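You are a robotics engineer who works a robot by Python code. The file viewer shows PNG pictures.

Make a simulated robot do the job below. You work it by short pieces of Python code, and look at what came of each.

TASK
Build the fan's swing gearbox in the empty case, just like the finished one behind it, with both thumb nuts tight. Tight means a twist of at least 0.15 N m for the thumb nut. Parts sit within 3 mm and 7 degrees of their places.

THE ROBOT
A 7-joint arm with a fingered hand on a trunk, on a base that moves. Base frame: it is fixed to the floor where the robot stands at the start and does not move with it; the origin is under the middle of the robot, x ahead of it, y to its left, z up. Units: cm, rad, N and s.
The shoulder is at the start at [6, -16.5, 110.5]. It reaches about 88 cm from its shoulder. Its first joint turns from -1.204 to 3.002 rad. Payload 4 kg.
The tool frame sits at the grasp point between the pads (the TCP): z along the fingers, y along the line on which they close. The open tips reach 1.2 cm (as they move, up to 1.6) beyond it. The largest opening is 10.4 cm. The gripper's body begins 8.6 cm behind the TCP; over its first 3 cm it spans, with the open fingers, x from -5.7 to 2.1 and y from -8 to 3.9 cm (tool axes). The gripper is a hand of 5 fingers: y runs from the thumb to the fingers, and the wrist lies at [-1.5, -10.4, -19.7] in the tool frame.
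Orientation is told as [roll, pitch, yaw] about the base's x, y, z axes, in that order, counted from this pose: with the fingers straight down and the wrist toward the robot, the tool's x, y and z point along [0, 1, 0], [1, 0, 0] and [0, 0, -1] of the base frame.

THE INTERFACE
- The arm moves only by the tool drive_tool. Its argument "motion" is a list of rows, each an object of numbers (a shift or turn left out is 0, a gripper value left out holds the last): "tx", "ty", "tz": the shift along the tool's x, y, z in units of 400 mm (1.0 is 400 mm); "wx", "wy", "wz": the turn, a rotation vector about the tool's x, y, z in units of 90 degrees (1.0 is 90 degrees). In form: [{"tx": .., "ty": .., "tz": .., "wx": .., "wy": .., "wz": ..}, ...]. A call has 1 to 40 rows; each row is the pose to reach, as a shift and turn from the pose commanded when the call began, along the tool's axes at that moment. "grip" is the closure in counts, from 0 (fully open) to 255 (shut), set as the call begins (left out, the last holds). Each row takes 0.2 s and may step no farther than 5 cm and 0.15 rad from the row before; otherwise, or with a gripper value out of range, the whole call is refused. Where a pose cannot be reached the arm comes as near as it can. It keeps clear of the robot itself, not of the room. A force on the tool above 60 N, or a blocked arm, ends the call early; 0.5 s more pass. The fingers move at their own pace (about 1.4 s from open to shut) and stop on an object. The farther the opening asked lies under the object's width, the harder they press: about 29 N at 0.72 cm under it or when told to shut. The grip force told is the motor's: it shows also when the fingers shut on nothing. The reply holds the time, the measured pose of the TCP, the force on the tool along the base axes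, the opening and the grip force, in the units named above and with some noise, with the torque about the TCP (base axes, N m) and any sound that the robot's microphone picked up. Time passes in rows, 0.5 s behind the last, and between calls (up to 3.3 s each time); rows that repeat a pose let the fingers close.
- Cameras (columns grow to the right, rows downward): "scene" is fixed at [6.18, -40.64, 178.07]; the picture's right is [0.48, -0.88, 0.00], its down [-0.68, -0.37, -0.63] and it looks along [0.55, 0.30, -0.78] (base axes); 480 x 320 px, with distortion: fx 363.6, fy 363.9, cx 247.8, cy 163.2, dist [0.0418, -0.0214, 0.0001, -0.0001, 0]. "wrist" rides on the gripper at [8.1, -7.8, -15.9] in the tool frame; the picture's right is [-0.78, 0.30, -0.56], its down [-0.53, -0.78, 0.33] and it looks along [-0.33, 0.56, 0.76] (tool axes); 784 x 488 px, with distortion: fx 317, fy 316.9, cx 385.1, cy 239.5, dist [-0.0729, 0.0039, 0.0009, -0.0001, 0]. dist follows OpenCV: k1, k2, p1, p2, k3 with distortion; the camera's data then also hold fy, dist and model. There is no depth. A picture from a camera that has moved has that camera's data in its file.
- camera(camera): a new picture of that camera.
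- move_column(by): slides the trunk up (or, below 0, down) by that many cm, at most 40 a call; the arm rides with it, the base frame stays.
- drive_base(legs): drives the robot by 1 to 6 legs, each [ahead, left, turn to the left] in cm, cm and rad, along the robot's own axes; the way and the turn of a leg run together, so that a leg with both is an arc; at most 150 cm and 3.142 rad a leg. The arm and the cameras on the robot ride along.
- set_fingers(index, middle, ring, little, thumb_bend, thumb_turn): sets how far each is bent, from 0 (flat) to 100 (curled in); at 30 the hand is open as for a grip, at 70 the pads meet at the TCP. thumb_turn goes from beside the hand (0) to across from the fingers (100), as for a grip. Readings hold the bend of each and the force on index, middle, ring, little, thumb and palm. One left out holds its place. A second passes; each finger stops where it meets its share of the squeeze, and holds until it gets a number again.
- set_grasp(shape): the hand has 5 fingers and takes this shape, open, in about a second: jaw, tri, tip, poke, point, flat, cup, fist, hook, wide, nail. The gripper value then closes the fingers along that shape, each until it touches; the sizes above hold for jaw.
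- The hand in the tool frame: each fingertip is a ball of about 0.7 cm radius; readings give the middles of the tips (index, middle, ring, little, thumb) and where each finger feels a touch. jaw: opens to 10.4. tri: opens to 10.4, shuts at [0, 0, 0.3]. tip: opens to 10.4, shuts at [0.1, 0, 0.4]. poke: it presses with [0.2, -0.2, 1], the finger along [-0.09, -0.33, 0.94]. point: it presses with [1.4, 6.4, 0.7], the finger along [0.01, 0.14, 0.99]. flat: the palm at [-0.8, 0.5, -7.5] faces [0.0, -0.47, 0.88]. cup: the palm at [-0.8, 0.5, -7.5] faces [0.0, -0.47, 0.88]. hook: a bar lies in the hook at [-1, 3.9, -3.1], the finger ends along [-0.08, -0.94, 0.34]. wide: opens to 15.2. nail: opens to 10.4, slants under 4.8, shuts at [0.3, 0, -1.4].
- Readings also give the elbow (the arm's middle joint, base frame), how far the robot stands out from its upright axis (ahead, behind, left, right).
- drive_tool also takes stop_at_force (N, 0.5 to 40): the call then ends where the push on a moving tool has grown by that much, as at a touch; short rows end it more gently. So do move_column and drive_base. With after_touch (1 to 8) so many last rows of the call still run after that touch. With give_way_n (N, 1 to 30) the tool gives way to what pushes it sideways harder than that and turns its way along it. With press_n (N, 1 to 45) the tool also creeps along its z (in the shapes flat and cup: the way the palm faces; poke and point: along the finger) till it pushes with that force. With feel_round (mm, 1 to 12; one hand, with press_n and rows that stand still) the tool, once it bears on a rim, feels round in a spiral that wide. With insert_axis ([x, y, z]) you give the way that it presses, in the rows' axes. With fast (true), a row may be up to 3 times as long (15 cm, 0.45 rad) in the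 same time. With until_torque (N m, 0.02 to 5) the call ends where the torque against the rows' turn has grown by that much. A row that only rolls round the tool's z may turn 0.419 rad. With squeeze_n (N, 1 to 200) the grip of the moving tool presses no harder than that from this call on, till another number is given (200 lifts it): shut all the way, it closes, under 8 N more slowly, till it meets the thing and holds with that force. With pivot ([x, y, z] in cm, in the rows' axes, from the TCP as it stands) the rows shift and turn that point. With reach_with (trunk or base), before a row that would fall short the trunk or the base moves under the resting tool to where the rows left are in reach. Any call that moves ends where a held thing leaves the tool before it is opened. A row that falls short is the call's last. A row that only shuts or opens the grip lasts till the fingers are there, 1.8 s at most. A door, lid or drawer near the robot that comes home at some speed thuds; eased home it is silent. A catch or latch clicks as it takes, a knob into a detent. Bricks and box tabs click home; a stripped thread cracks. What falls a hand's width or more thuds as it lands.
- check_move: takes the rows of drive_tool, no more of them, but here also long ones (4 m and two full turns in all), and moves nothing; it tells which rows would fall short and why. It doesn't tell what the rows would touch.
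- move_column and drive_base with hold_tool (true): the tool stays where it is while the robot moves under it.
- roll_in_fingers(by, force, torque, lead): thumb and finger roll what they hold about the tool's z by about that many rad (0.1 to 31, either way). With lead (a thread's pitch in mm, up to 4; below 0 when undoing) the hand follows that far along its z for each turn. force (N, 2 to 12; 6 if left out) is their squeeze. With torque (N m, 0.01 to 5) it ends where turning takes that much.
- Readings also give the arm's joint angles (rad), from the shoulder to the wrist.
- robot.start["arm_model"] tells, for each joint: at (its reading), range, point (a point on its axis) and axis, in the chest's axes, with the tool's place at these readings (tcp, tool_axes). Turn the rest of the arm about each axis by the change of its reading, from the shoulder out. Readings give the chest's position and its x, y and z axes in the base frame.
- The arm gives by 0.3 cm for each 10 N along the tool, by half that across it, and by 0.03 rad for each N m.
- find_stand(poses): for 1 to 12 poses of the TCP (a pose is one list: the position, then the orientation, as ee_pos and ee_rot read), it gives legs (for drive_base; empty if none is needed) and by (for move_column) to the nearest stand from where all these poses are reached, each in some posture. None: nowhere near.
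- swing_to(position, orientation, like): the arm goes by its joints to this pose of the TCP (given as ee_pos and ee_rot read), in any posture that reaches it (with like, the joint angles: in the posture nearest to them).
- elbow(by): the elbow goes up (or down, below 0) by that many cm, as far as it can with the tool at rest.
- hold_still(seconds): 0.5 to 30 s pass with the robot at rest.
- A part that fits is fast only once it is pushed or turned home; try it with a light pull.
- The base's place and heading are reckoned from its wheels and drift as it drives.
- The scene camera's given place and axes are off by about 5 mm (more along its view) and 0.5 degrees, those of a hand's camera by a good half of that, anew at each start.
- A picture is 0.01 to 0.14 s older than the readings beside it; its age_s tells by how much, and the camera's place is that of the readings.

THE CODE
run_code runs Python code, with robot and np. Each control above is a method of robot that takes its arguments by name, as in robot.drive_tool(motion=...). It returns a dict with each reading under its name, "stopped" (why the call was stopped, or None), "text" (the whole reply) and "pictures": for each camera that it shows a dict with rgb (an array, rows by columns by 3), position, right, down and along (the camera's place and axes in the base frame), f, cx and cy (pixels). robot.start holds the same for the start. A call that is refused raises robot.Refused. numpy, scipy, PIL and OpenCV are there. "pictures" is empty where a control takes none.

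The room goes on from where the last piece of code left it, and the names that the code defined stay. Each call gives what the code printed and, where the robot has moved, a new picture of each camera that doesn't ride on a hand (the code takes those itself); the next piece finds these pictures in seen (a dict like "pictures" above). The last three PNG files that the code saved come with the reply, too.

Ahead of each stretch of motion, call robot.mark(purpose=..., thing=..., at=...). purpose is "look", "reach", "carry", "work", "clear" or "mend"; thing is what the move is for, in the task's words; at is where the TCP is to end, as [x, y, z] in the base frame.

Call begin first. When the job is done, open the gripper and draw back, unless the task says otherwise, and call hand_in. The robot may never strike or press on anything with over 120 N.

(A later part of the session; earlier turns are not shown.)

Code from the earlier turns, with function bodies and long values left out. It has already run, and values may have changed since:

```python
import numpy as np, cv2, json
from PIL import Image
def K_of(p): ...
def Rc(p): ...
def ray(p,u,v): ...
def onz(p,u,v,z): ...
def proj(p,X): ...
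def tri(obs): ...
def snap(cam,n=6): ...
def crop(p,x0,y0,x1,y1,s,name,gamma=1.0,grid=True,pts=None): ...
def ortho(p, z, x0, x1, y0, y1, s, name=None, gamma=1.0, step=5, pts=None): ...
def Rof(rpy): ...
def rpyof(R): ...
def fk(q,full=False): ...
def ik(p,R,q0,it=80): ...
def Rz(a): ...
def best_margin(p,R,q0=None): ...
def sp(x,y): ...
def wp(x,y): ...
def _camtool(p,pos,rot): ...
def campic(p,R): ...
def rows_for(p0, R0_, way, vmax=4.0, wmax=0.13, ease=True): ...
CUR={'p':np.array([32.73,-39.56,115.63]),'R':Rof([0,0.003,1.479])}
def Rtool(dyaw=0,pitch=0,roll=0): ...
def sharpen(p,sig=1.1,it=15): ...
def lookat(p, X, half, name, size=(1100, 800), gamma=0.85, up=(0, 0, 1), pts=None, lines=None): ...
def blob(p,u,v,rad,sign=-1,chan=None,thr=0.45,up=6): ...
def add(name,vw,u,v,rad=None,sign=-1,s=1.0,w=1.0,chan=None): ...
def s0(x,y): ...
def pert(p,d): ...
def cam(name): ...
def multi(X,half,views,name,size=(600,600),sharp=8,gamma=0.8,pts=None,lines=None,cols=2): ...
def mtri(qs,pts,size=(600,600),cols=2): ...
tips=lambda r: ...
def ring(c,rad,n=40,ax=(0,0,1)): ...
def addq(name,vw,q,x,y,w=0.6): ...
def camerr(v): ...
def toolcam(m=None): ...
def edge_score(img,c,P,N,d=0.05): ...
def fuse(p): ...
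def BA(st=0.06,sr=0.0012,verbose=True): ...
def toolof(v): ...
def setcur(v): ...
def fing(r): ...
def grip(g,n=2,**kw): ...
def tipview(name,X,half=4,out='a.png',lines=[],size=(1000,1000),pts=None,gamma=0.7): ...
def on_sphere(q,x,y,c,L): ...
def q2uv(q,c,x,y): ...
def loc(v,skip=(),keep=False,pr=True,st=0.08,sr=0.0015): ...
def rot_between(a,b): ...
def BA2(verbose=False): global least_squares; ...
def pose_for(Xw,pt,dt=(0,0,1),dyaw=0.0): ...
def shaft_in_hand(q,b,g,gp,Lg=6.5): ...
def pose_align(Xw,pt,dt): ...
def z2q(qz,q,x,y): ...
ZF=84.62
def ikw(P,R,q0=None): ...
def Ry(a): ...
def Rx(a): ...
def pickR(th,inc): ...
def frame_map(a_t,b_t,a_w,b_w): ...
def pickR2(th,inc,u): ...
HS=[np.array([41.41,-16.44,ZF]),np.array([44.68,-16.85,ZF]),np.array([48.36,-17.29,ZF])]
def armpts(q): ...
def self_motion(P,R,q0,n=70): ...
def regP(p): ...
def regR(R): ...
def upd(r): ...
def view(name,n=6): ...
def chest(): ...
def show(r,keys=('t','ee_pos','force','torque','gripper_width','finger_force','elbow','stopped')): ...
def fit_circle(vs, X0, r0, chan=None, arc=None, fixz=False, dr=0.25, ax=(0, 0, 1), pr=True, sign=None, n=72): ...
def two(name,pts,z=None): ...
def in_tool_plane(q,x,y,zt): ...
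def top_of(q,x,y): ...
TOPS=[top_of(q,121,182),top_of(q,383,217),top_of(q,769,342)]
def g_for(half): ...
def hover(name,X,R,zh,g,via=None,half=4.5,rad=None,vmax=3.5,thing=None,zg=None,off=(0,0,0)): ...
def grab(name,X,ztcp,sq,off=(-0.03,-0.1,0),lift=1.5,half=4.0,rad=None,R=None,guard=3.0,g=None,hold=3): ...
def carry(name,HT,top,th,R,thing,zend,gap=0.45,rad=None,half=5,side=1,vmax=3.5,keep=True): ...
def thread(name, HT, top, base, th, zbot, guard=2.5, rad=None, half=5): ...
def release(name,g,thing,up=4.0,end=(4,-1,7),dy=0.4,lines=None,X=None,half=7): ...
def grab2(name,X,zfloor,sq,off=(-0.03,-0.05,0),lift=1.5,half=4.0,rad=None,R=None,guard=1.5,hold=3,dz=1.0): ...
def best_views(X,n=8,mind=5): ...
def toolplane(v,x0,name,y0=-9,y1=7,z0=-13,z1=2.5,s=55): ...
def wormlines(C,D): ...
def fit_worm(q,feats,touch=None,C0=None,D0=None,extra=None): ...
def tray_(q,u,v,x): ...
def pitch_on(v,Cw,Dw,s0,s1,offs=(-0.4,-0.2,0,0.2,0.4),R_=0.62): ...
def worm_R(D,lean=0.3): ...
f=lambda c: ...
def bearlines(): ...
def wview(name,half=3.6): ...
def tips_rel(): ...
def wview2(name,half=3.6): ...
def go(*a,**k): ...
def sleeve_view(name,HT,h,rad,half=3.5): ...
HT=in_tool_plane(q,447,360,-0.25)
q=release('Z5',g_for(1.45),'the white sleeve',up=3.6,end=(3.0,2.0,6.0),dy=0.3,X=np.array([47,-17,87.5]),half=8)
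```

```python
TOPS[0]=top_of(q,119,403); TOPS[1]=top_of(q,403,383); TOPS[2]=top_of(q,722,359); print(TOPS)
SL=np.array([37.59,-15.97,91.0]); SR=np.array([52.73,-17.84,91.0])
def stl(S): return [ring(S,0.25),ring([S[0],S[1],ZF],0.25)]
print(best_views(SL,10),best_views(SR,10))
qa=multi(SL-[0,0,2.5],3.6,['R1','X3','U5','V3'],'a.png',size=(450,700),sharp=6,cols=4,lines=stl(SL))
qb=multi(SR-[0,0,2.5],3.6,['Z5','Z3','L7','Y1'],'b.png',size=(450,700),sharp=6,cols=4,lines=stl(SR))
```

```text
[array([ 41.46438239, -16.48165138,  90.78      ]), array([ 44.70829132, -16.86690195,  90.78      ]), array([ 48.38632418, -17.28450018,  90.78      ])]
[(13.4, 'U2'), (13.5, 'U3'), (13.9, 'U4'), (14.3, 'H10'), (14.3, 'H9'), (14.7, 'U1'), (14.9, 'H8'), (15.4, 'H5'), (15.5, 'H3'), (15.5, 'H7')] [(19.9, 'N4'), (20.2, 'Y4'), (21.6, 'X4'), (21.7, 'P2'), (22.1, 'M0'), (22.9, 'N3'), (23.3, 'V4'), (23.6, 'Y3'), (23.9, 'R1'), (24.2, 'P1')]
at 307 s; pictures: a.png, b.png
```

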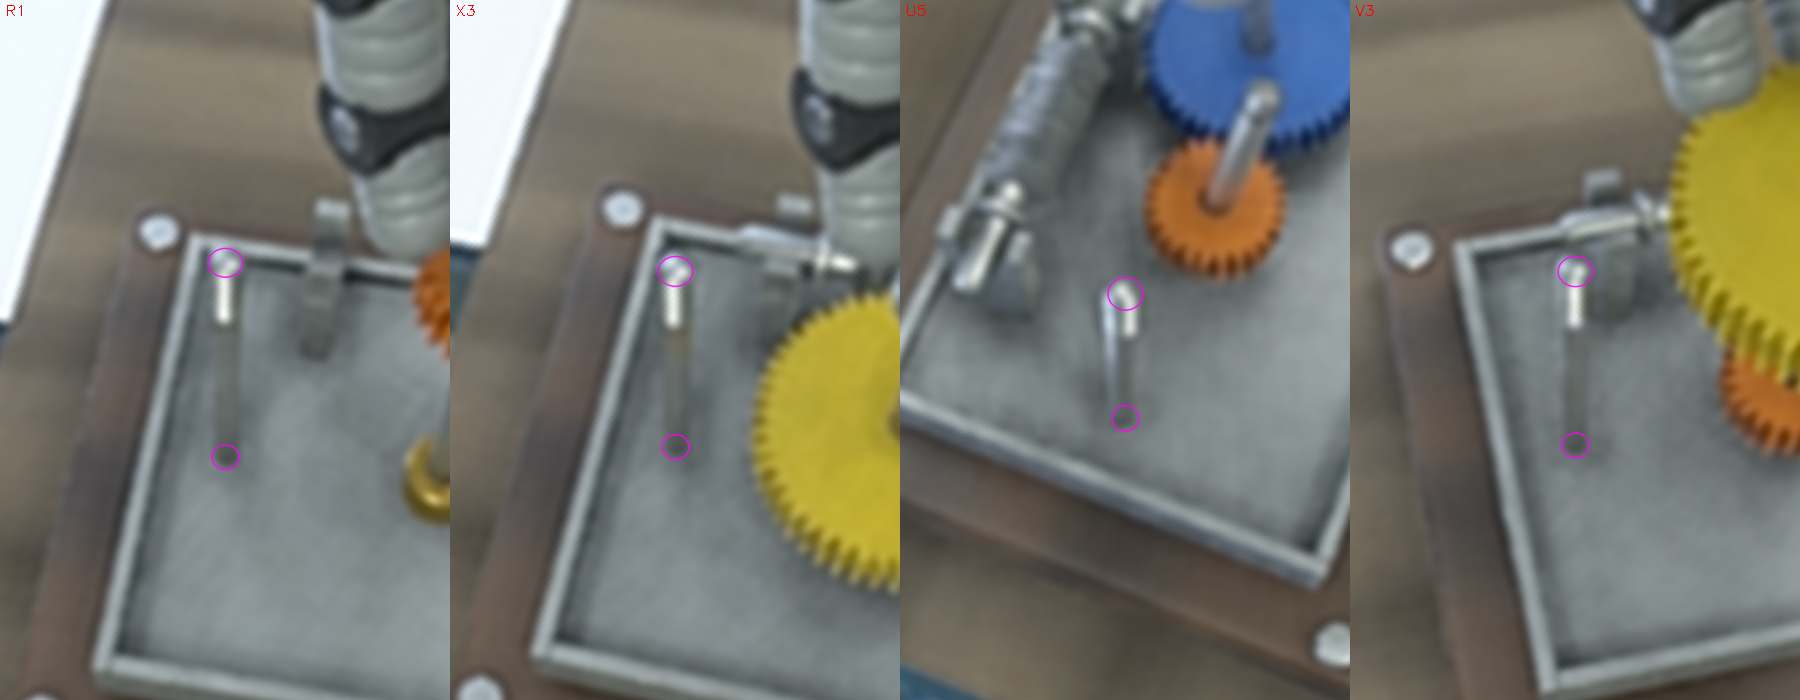

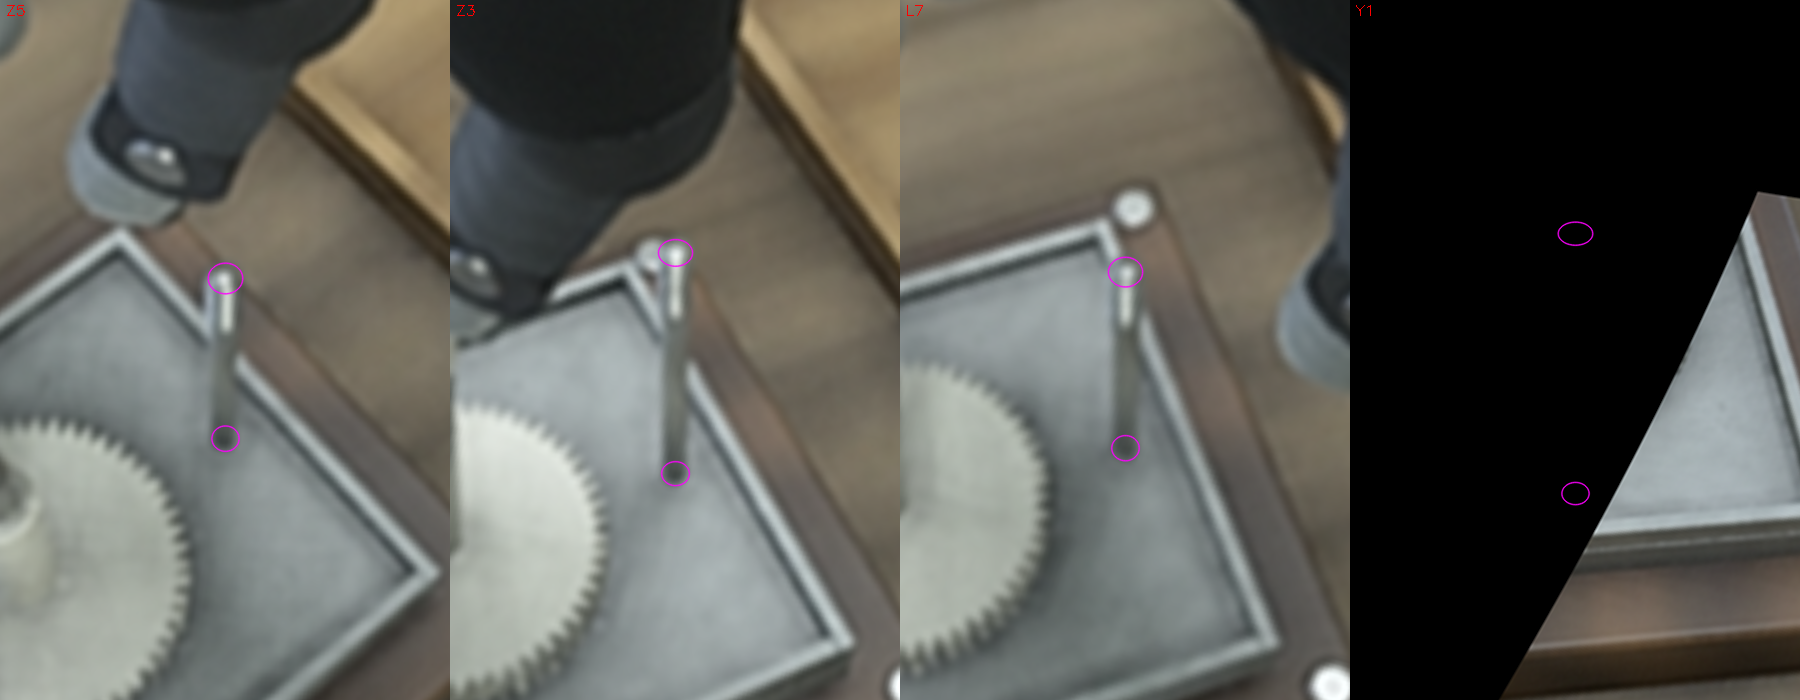

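```python
X=np.array([67.35,-16.52,87.32])
q=hover('A1',X,Rtool(0.3,-0.03),89.3,g_for(1.9),rad=0.75,thing='the first spacer',zg=87.2,vmax=3.5,half=3.8,off=(0.02,0.05,0))
```

```text
{'t': 308.5, 'ee_pos': [67.46, -16.24, 89.38], 'force': [0.2, -0.1, -0.3], 'torque': [0.01, -0.02, 0.0], 'gripper_width': 2.42, 'finger_force': 0.0, 'elbow': [90.69, -50.29, 119.31], 'stopped': None}
  err [0.08 0.32 0.08] [-0.    -0.007  0.002] q [1.457, 1.206, -1.833, 2.033, 0.841, -0.74, 0.852]
  tips [0.76, 1.87, 0.41] [-0.02, -2.03, 0.23] mid [-0.83, 1.94, 0.48] ff [0.0, 0.0, 0.0, 0.0, 0.0, 0.0] bend [61.0, 61.0, 95.0, 96.0, 61.0, 100.0]
 loc A1 [ 67.4  -16.39  89.38] vs reading [-0.06 -0.15 -0.  ] [-0.0061 -0.0285  1.7867] {'cBR': 0.2, 'cFR': 0.2, 'mFR': 0.7, 'b4': 0.1, 'b5': 0.1, 's1b': 0.2}
at 308 s; pictures: scene, a.png
```

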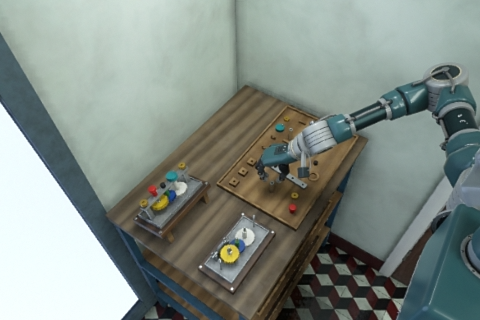

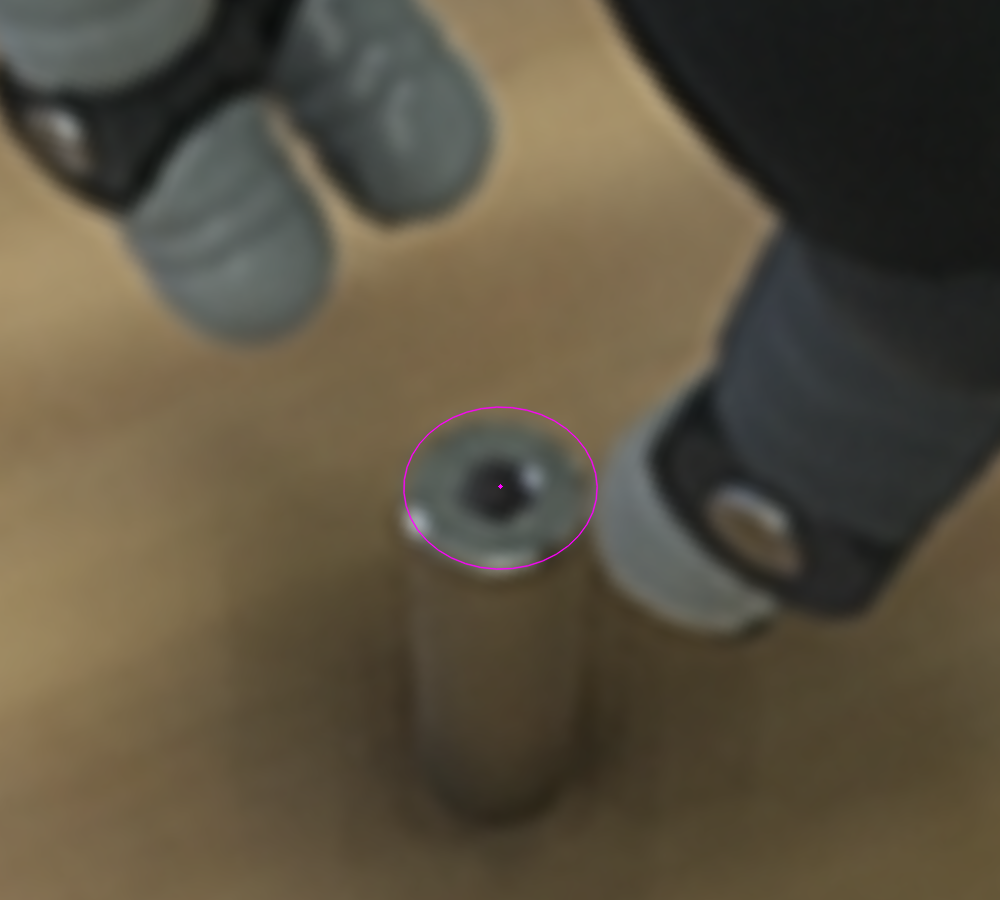

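```python
X=onz(q,497,490,87.32); print(X, onz(q,497,760,82.83)); CUR['thing']='the first spacer'
q=grab('A2',X,87.2,6.0,off=(0.0,0.03,0),rad=0.72,half=3.5,R=Rtool(0.3,-0.03))
q=sleeve_view('A2',np.array([0.0,0.03,-0.12]),4.5,0.72,4.0)
```

```text
[ 67.31029701 -16.53935999  87.32      ] [ 67.29009948 -16.56344629  82.83      ]
{'t': 310.0, 'ee_pos': [67.49, -16.69, 87.08], 'force': [-0.6, 0.8, 0.5], 'torque': [0.02, 0.0, -0.01], 'gripper_width': 2.42, 'finger_force': 0.2, 'elbow': [90.66, -49.9, 118.48], 'stopped': None}
  err [ 0.17 -0.12 -0.12] [-0.     0.007 -0.006] q [1.375, 1.19, -1.831, 2.002, 0.747, -0.688, 0.918]
  tips [0.75, 1.23, 0.38] [0.12, -1.0, 0.29] mid [-0.8, 1.02, 0.42] ff [2.1, 3.0, 0.1, 0.0, 3.7, 0.1] bend [66.0, 68.0, 99.0, 99.0, 68.0, 100.0]
[[0.39, 0.77, 0.46], [-0.57, 0.61, 0.34], None, None, [-0.05, -0.45, 0.34]]
  tips [0.74, 1.13, 0.41] [0.04, -1.03, 0.35] mid [-0.89, 1.0, 0.28] ff [2.0, 2.5, 0.1, 0.1, 4.3, 0.0] bend [67.0, 68.0, 100.0, 100.0, 68.0, 100.0]
[[0.48, 0.67, 0.37], [-0.41, 0.7, 0.31], None, None, [0.04, -0.42, 0.28]] None
 loc A2 [ 67.29 -16.66  88.65] vs reading [-0.11  0.22 -0.  ] [ 0.0058 -0.0332  1.777 ] {'cBR': 0.2, 'cFR': 0.2, 'mFR': 0.8, 'b4': 0.1, 'b5': 0.2, 's1b': 0.1}
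at 313 s; pictures: scene, a.png
```

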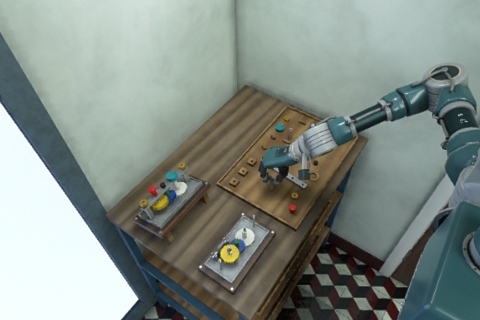

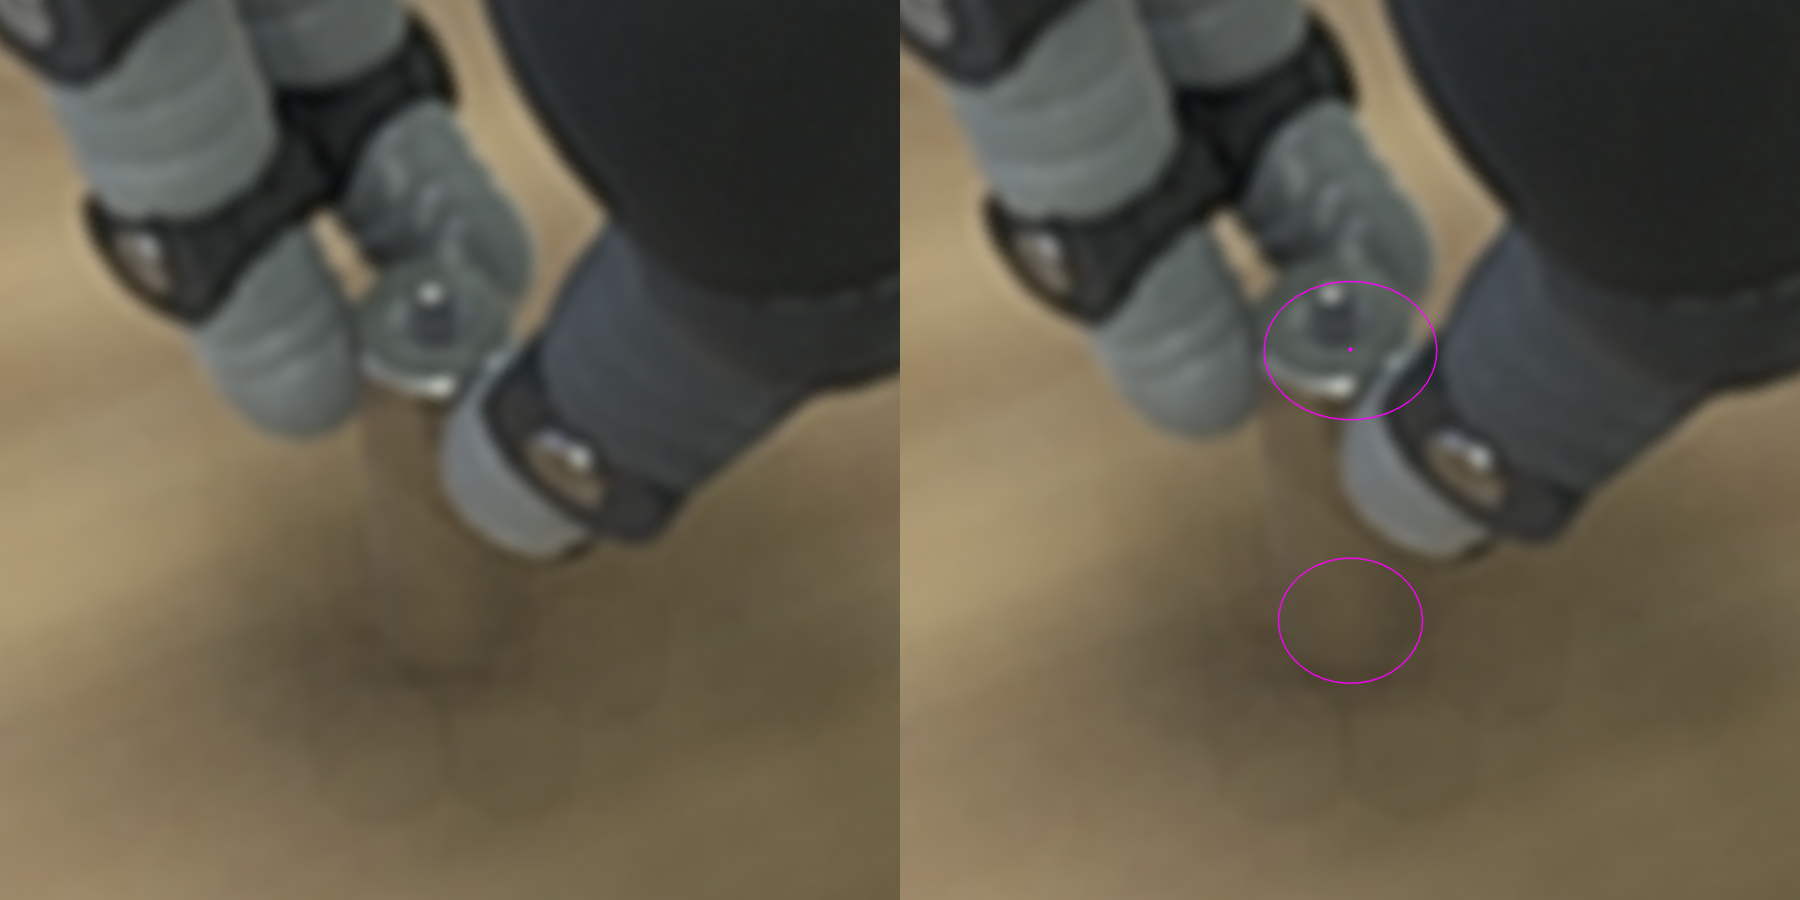

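```python
HT=in_tool_plane(q,433,322,-0.18); print(HT)
q=carry('A3',HT,SL,4.5,Rtool(0.5,-0.03),'the first spacer',89.0,rad=0.72,half=4.0,gap=0.4)
q=sleeve_view('A3',HT,4.5,0.72,4.0)
```

```text
[-0.05256247  0.29481249 -0.18      ]
{'t': 315.6, 'ee_pos': [37.82, -16.18, 95.66], 'force': [-0.2, 0.4, 0.4], 'torque': [0.03, 0.0, 0.0], 'gripper_width': 0.83, 'finger_force': 5.4, 'elbow': [74.47, -31.17, 119.96], 'stopped': None}
  err [ 0.16  0.08 -0.15] [-0.002 -0.004 -0.003] q [1.511, 0.463, -1.723, 2.014, 0.801, -1.155, 1.246]
  tips [0.81, 1.06, 0.27] [0.04, -1.03, 0.35] mid [-0.89, 1.0, 0.28] ff [2.5, 2.8, 0.0, 0.0, 4.5, 0.1] bend [68.0, 68.0, 100.0, 100.0, 68.0, 100.0]
[[0.42, 0.74, 0.26], [-0.57, 0.59, 0.31], None, None, [-0.01, -0.47, 0.36]]
 loc A3 [ 37.8  -16.17  95.72] vs reading [-0.02  0.01  0.06] [-0.0035 -0.0281  1.9798] {'cFL': 0.1, 's1b': 0.1, 's2b': 0.0}
hole top [ 37.73 -15.88  95.91] target [ 37.59 -15.97  91.  ]
at 316 s; pictures: scene, a.png
```

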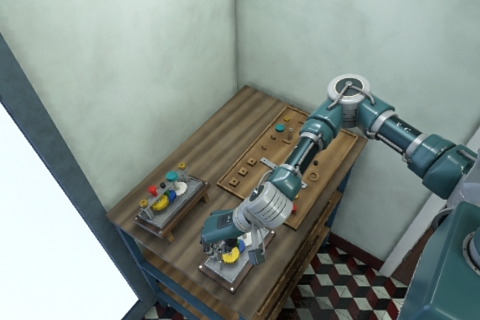

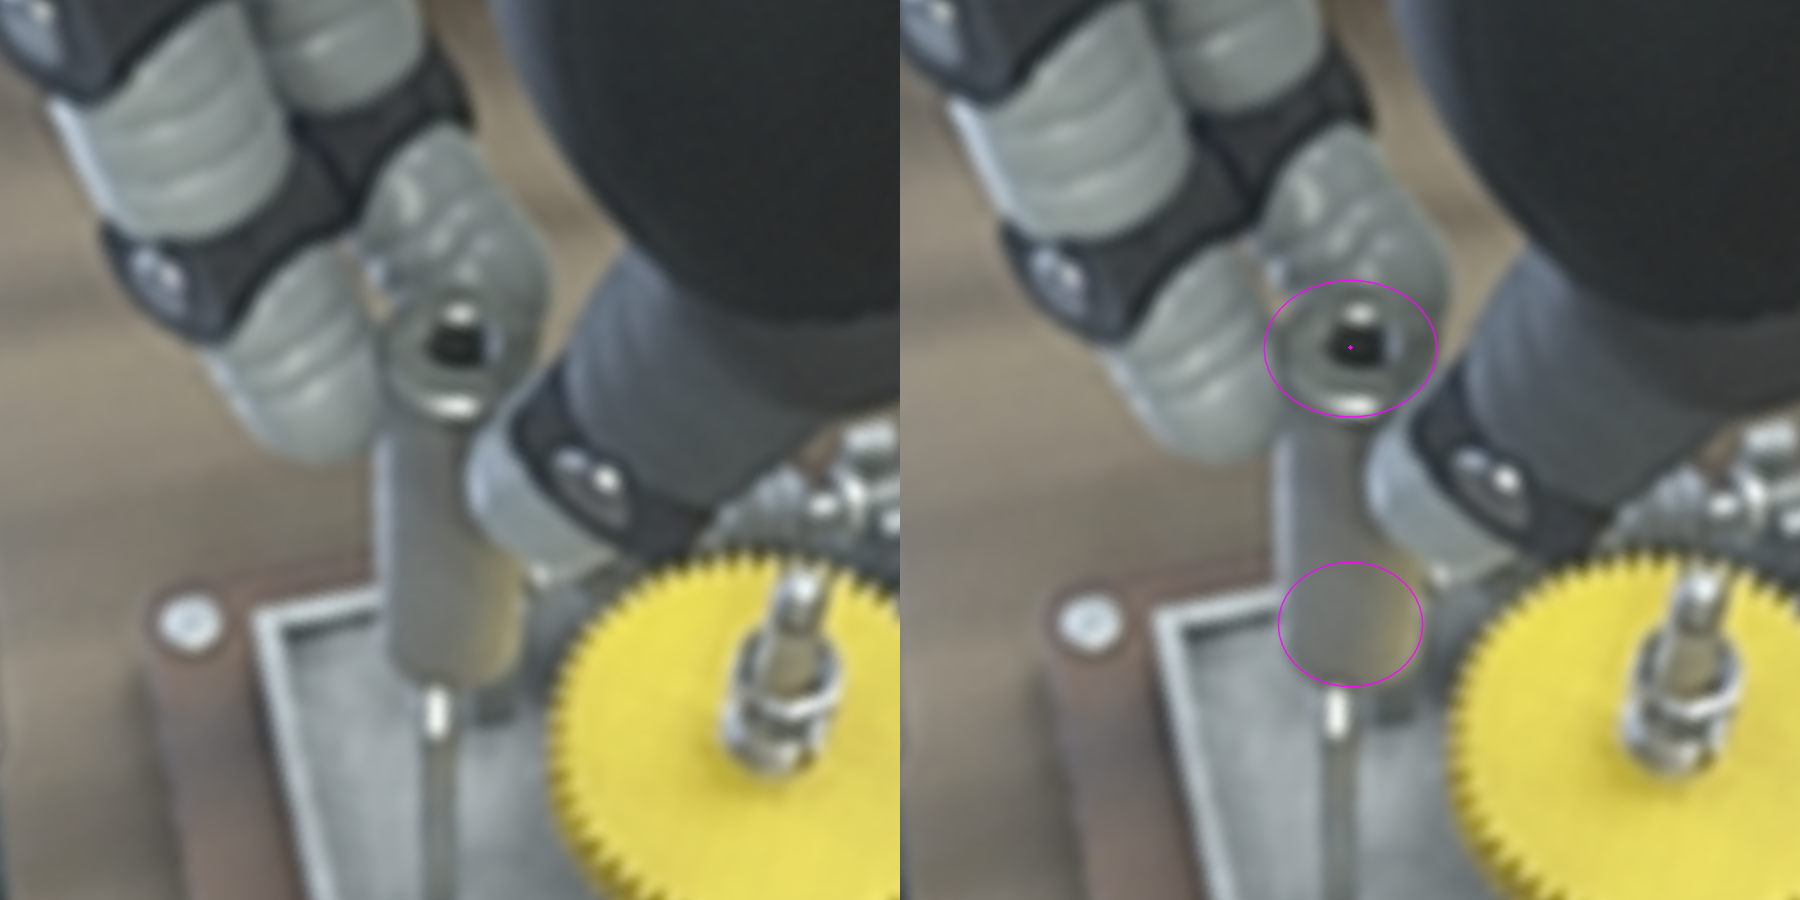

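```python
HT=in_tool_plane(q,454,349,-0.18); print(HT)
q=thread('A4',HT,SL,SL,4.5,84.85,guard=2.5,rad=0.72,half=4.5)
```

```text
[-0.06059942  0.25482927 -0.18      ]
{'t': 316.9, 'ee_pos': [37.61, -16.14, 95.31], 'force': [0.5, -0.2, 0.3], 'torque': [0.03, 0.0, 0.01], 'gripper_width': 0.86, 'finger_force': 5.7, 'elbow': [74.59, -30.96, 119.43], 'stopped': "stopped in row 4: the force on the tool changed by as much as was asked; the commanded pose now lies on the row's line, as far along as the tool got"}
  err [-0.02  0.08  6.15] [-0.001  0.    -0.003] q [1.499, 0.456, -1.724, 2.009, 0.787, -1.155, 1.248]
  tips [0.81, 1.06, 0.27] [-0.08, -1.07, 0.27] mid [-0.93, 0.88, 0.34] ff [3.1, 3.3, 0.1, 0.0, 4.7, 0.0] bend [69.0, 69.0, 100.0, 100.0, 68.0, 100.0]
 loc A4 [ 37.59 -16.16  95.23] vs reading [-0.02 -0.02 -0.08] [-0.003  -0.0285  1.9799] {'cFL': 0.1, 's1b': 0.2, 's2b': 0.1}
hole top [ 37.55 -15.91  95.42]
at 317 s; pictures: scene, a.png
```

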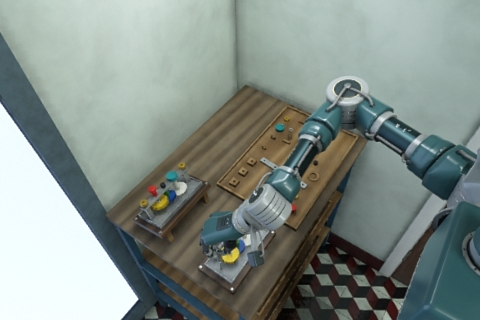

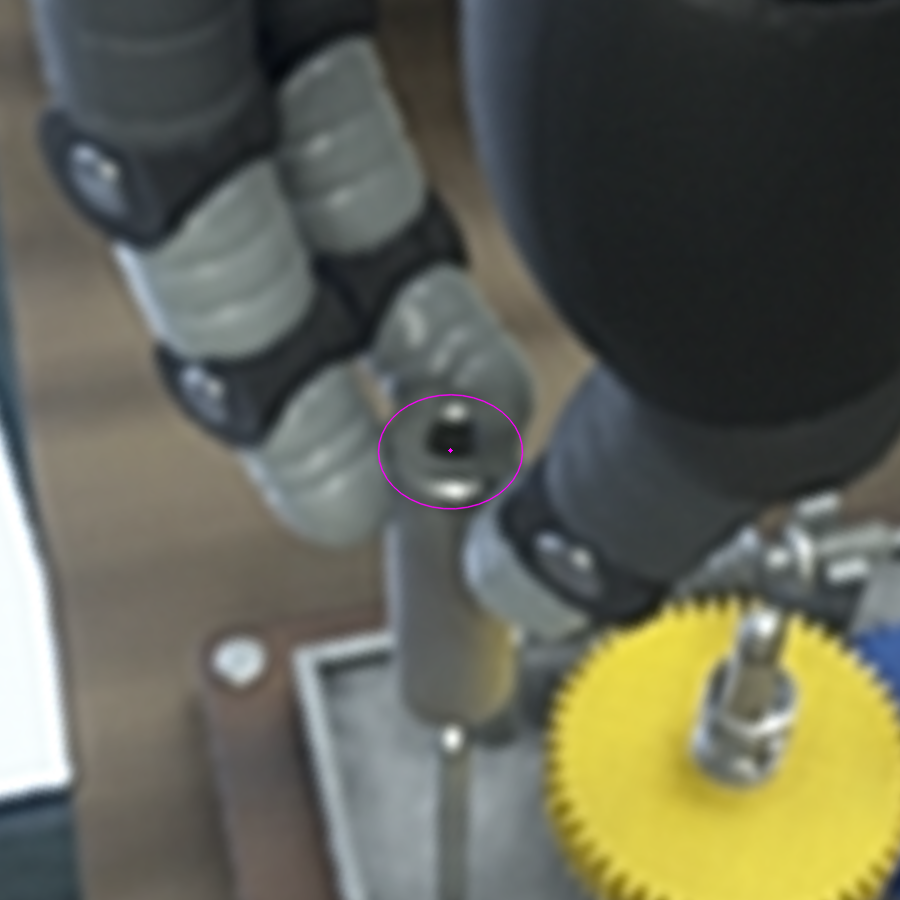

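```python
p=view('A4',16); loc('A4')
q=lookat(sharpen(cam('A4'),1,6),SL+[0,0,1.5],3.0,'a.png',(900,1000),0.7,pts=[SL],lines=[ring(SL,0.72),ring(SL+[0,0,4.5],0.72),ring(SL+[0,0,4.5],0.28),ring(SL-[0,0,1.5],0.24)])
Image.fromarray(np.hstack([q['rgb'],q['drawn']])).save('a.png')
```

```text
loc A4 [ 37.59 -16.16  95.23] vs reading [-0.02 -0.02 -0.08] [-0.0029 -0.0285  1.9798] {'cFL': 0.1, 's1b': 0.2, 's2b': 0.1}
at 317 s; pictures: a.png
```

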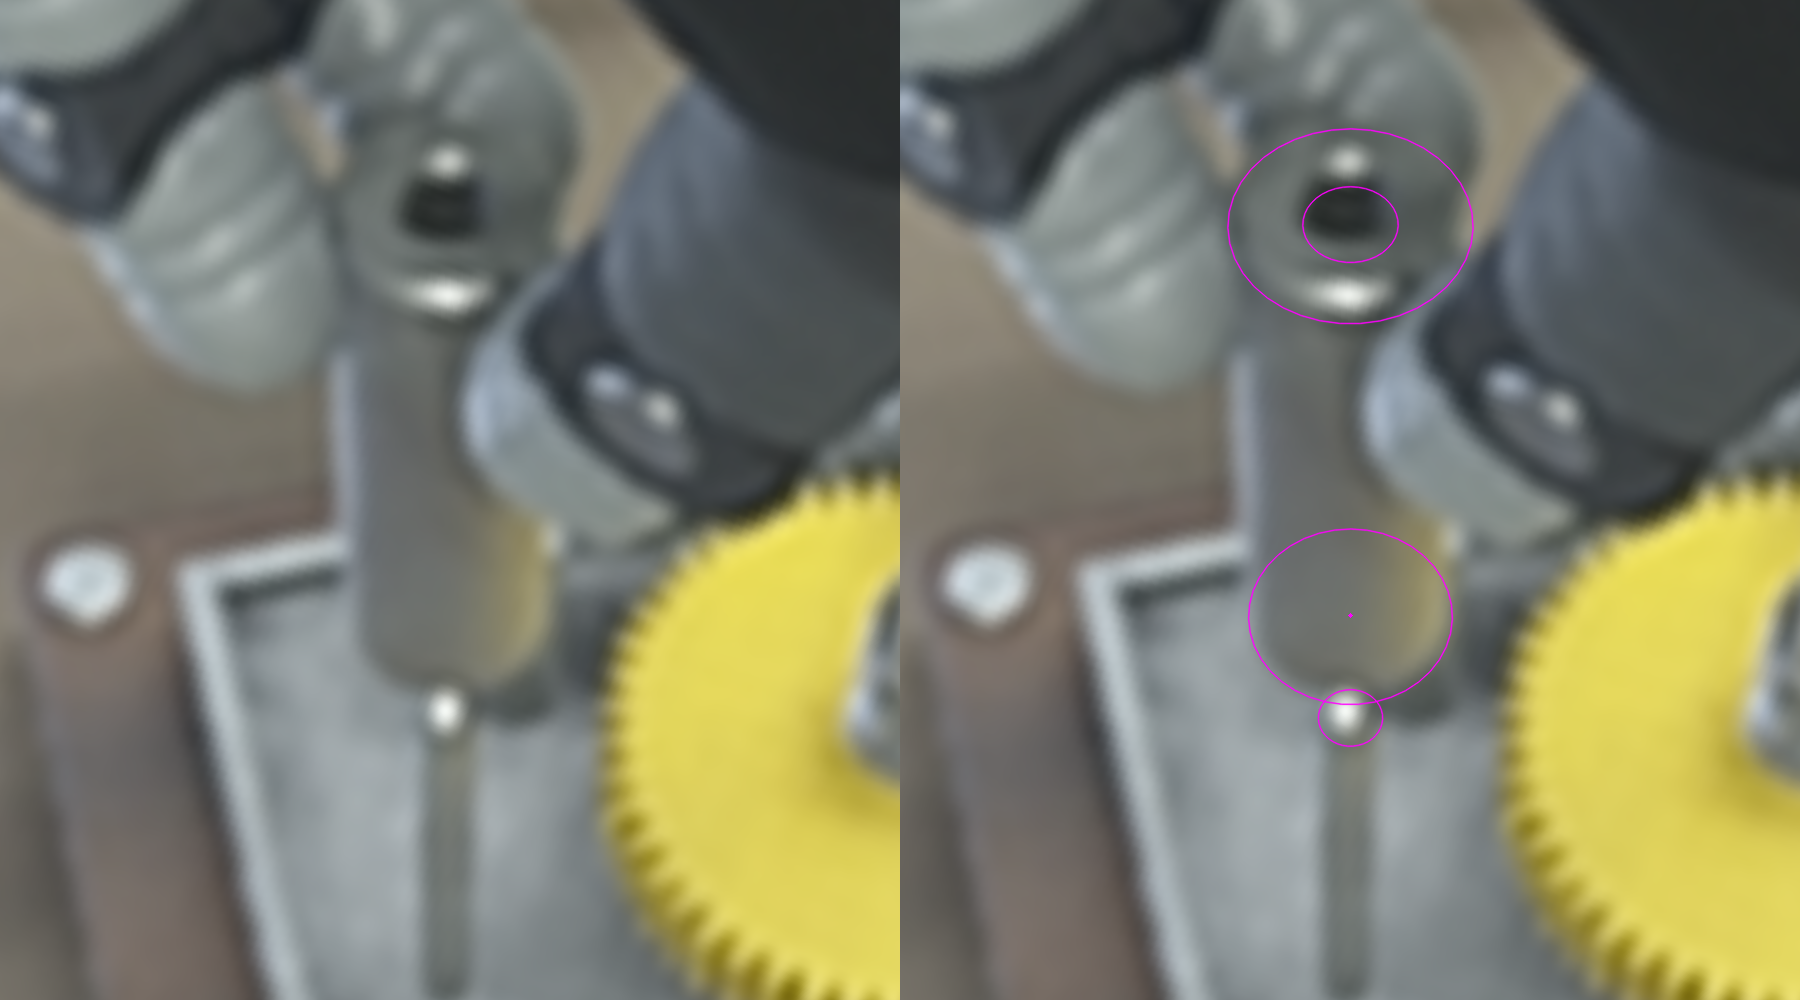

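```python
sh=-0.04*np.array(q['right']); sh[2]=0
pA=CUR['p'].copy()
r=go([(pA+sh+[0,0,0.1],CUR['R']),(pA+sh+[0,0,-0.9],CUR['R'])],vmax=0.17,ease=False,stop_at_force=3.5); fing(r); print(r.get('touch'))
def studview(name,S,zc=1.5):
    p=view(name,12); loc(name); Hw=CUR['p']+CUR['R']@HT; print('top',np.round(Hw,2))
    q=lookat(sharpen(cam(name),1,6),Hw-[0,0,2.5],3.2,'a.png',(900,1000),0.7,pts=[S],lines=[ring([S[0],S[1],Hw[2]-4.5],0.7),ring([S[0],S[1],Hw[2]],0.7),ring([S[0],S[1],Hw[2]],0.28)])
    Image.fromarray(np.hstack([q['rgb'],q['drawn']])).save('a.png'); return q
q=studview('A5',SL)
```

```text
{'t': 318.5, 'ee_pos': [37.58, -16.09, 95.12], 'force': [0.6, -0.8, 1.1], 'torque': [0.01, 0.02, 0.02], 'gripper_width': 0.86, 'finger_force': 5.8, 'elbow': [74.28, -30.93, 119.22], 'stopped': "stopped in row 5: the force on the tool changed by as much as was asked; the commanded pose now lies on the row's line, as far along as the tool got"}
  err [0.02 0.06 0.79] [-0.001 -0.001 -0.003] q [1.494, 0.454, -1.724, 2.005, 0.784, -1.155, 1.248]
  tips [0.81, 1.06, 0.27] [-0.08, -1.07, 0.27] mid [-0.93, 0.88, 0.34] ff [3.2, 3.4, 0.0, 0.0, 4.7, 0.1] bend [69.0, 69.0, 100.0, 100.0, 68.0, 100.0]
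[[0.37, 0.69, 0.25], [-0.56, 0.58, 0.24], None, None, [-0.14, -0.34, 0.24]]
 loc A5 [ 37.52 -16.12  95.06] vs reading [-0.06 -0.03 -0.06] [-0.004  -0.0277  1.9801] {'cFL': 0.1, 's1b': 0.1, 's2b': 0.0}
top [ 37.48 -15.87  95.25]
at 319 s; pictures: scene, a.png
```

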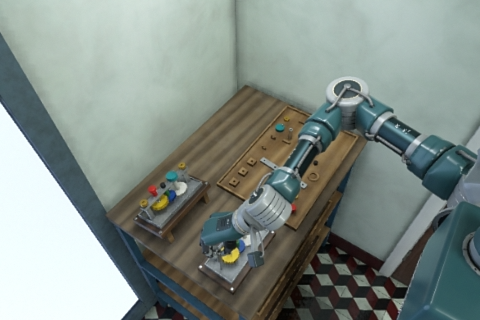

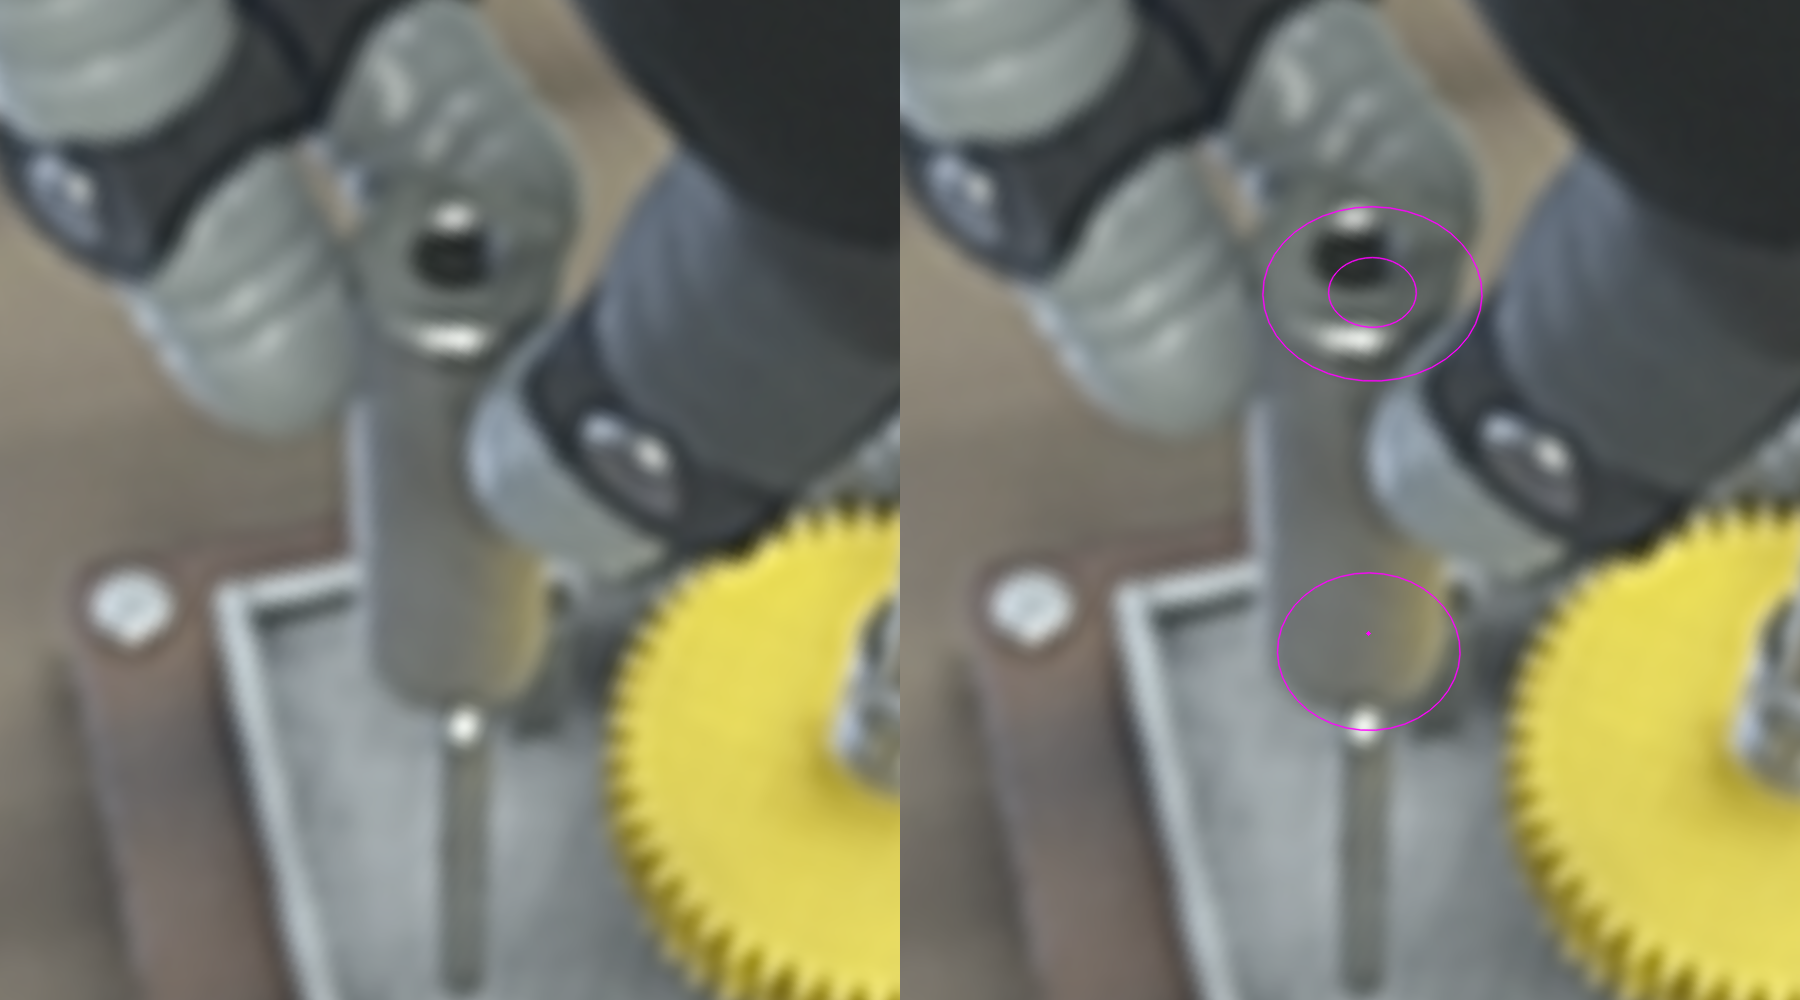

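```python
aw=SL-np.array(q['position']); aw[2]=0; aw/=np.linalg.norm(aw); rt=np.array([aw[1],-aw[0],0]); print(aw,rt)
pA=CUR['p'].copy(); sh=aw*0.14+rt*0.045
r=go([(pA+[0,0,0.2],CUR['R']),(pA+sh+[0,0,0.22],CUR['R']),(pA+sh+[0,0,-0.9],CUR['R'])],vmax=0.15,ease=False,stop_at_force=3.0); fing(r); print(r.get('touch'))
HT=np.array([-0.02,0.2,-0.6])
q=studview('A6',SL)
```

```text
[0.35824427 0.93362789 0.        ] [ 0.93362789 -0.35824427  0.        ]
{'t': 321.0, 'ee_pos': [37.66, -16.02, 94.19], 'force': [0.2, -0.4, 0.0], 'torque': [0.01, 0.0, 0.02], 'gripper_width': 0.74, 'finger_force': 4.8, 'elbow': [74.55, -31.05, 118.65], 'stopped': None}
  err [ 0.05 -0.01  0.03] [-0.001  0.001 -0.003] q [1.473, 0.456, -1.731, 1.995, 0.761, -1.145, 1.248]
  tips [0.78, 1.17, 0.37] [0.03, -0.98, 0.38] mid [-0.76, 1.04, 0.25] ff [3.0, 3.5, 0.1, 0.0, 3.9, 0.0] bend [67.0, 68.0, 100.0, 100.0, 68.0, 100.0]
[[0.52, 0.69, 0.25], [-0.56, 0.59, 0.28], None, None, [0.02, -0.43, 0.26]]
 loc A6 [ 37.64 -15.99  94.13] vs reading [-0.02  0.03 -0.06] [-0.0033 -0.0278  1.9795] {'cFL': 0.1, 's1b': 0.1, 's2b': 0.0}
top [ 37.58 -15.82  94.74]
at 321 s; pictures: scene, a.png
```

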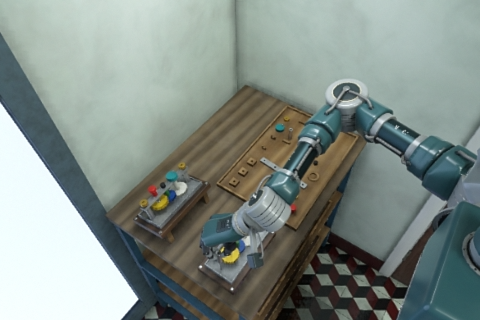

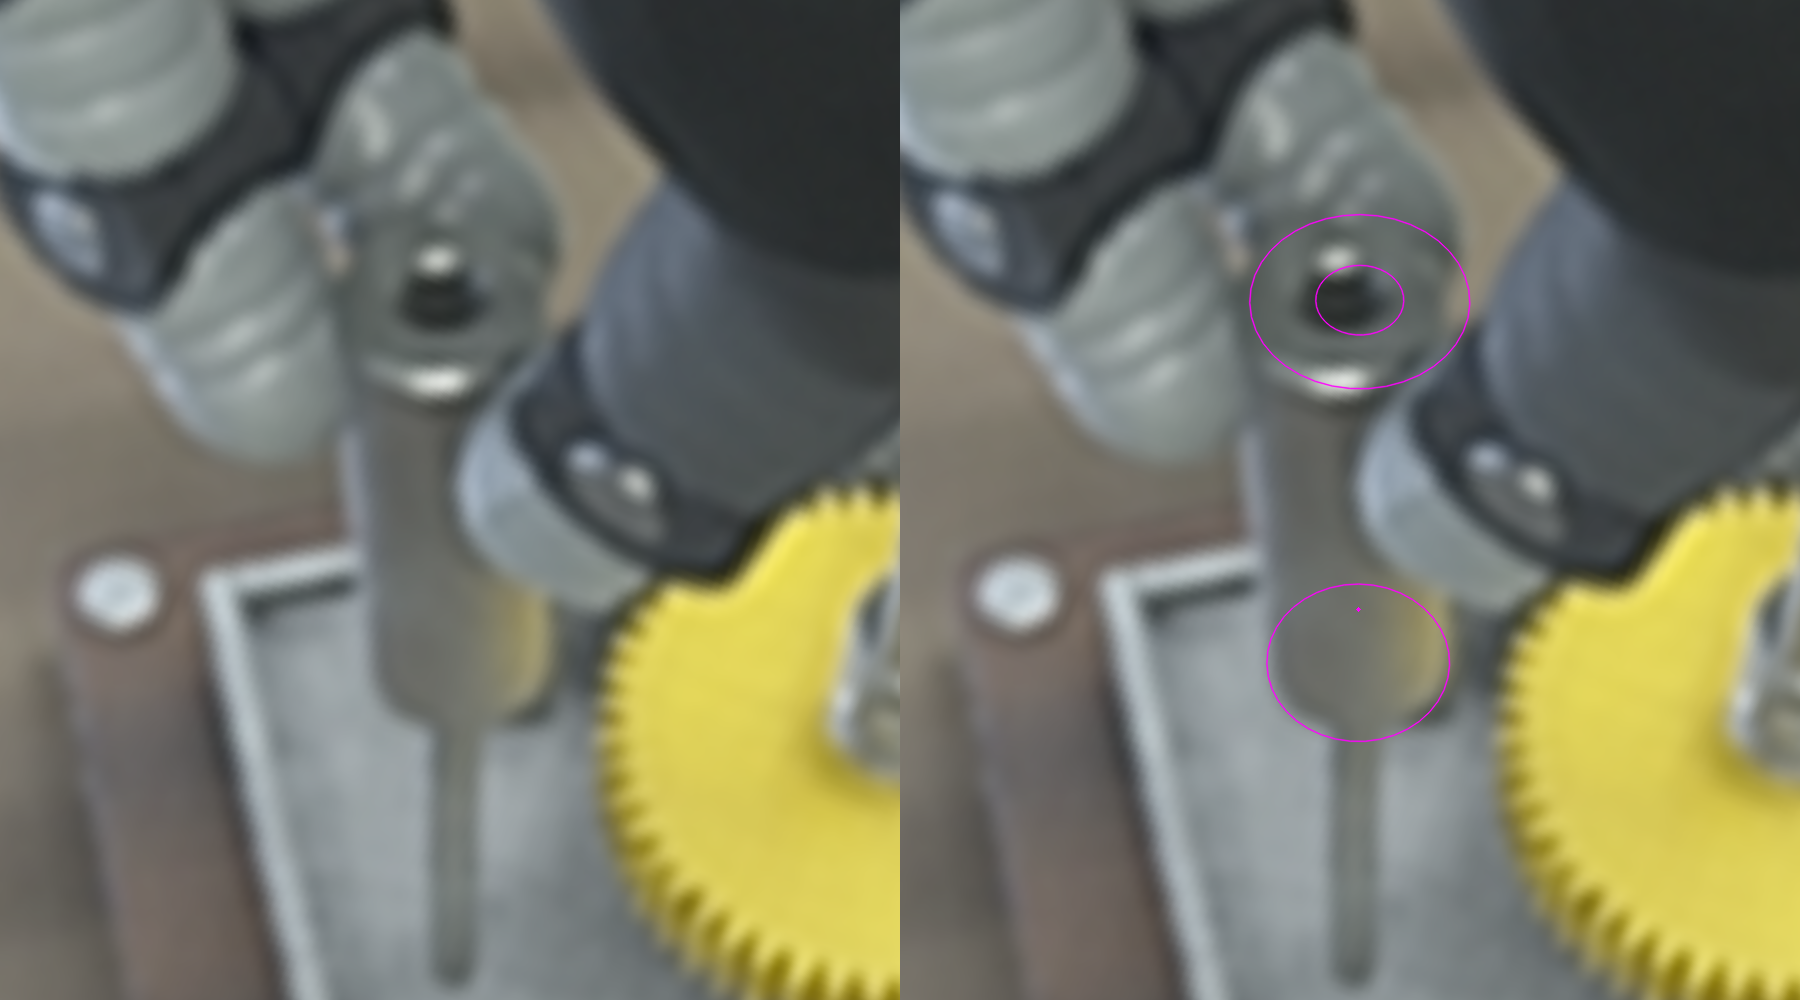

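```python
pA=CUR['p'].copy(); sh=rt*0.09-aw*0.04
r=go([(pA+sh+[0,0,-0.8],CUR['R']),(pA+sh+[0,0,-5.45],CUR['R'])],vmax=0.45,ease=False,stop_at_force=3.5); fing(r)
q=studview('A7',SL)
```

```text
{'t': 324.1, 'ee_pos': [37.62, -16.13, 88.69], 'force': [1.4, 1.0, -0.3], 'torque': [-0.01, 0.03, 0.01], 'gripper_width': 0.74, 'finger_force': 6.0, 'elbow': [73.72, -31.25, 115.5], 'stopped': None}
  err [-0.09 -0.07  0.01] [-0.001 -0.    -0.003] q [1.37, 0.442, -1.785, 1.941, 0.627, -1.091, 1.279]
  tips [0.78, 1.17, 0.37] [0.03, -0.98, 0.38] mid [-0.76, 1.04, 0.25] ff [3.0, 3.7, 0.0, 0.1, 3.9, 0.0] bend [67.0, 68.0, 100.0, 100.0, 68.0, 100.0]
 loc A7 [ 37.68 -16.15  88.73] vs reading [ 0.06 -0.02  0.04] [-0.0024 -0.0276  1.9777] {'cFL': 0.0}
top [ 37.63 -15.97  89.34]
at 324 s; pictures: scene, a.png
```

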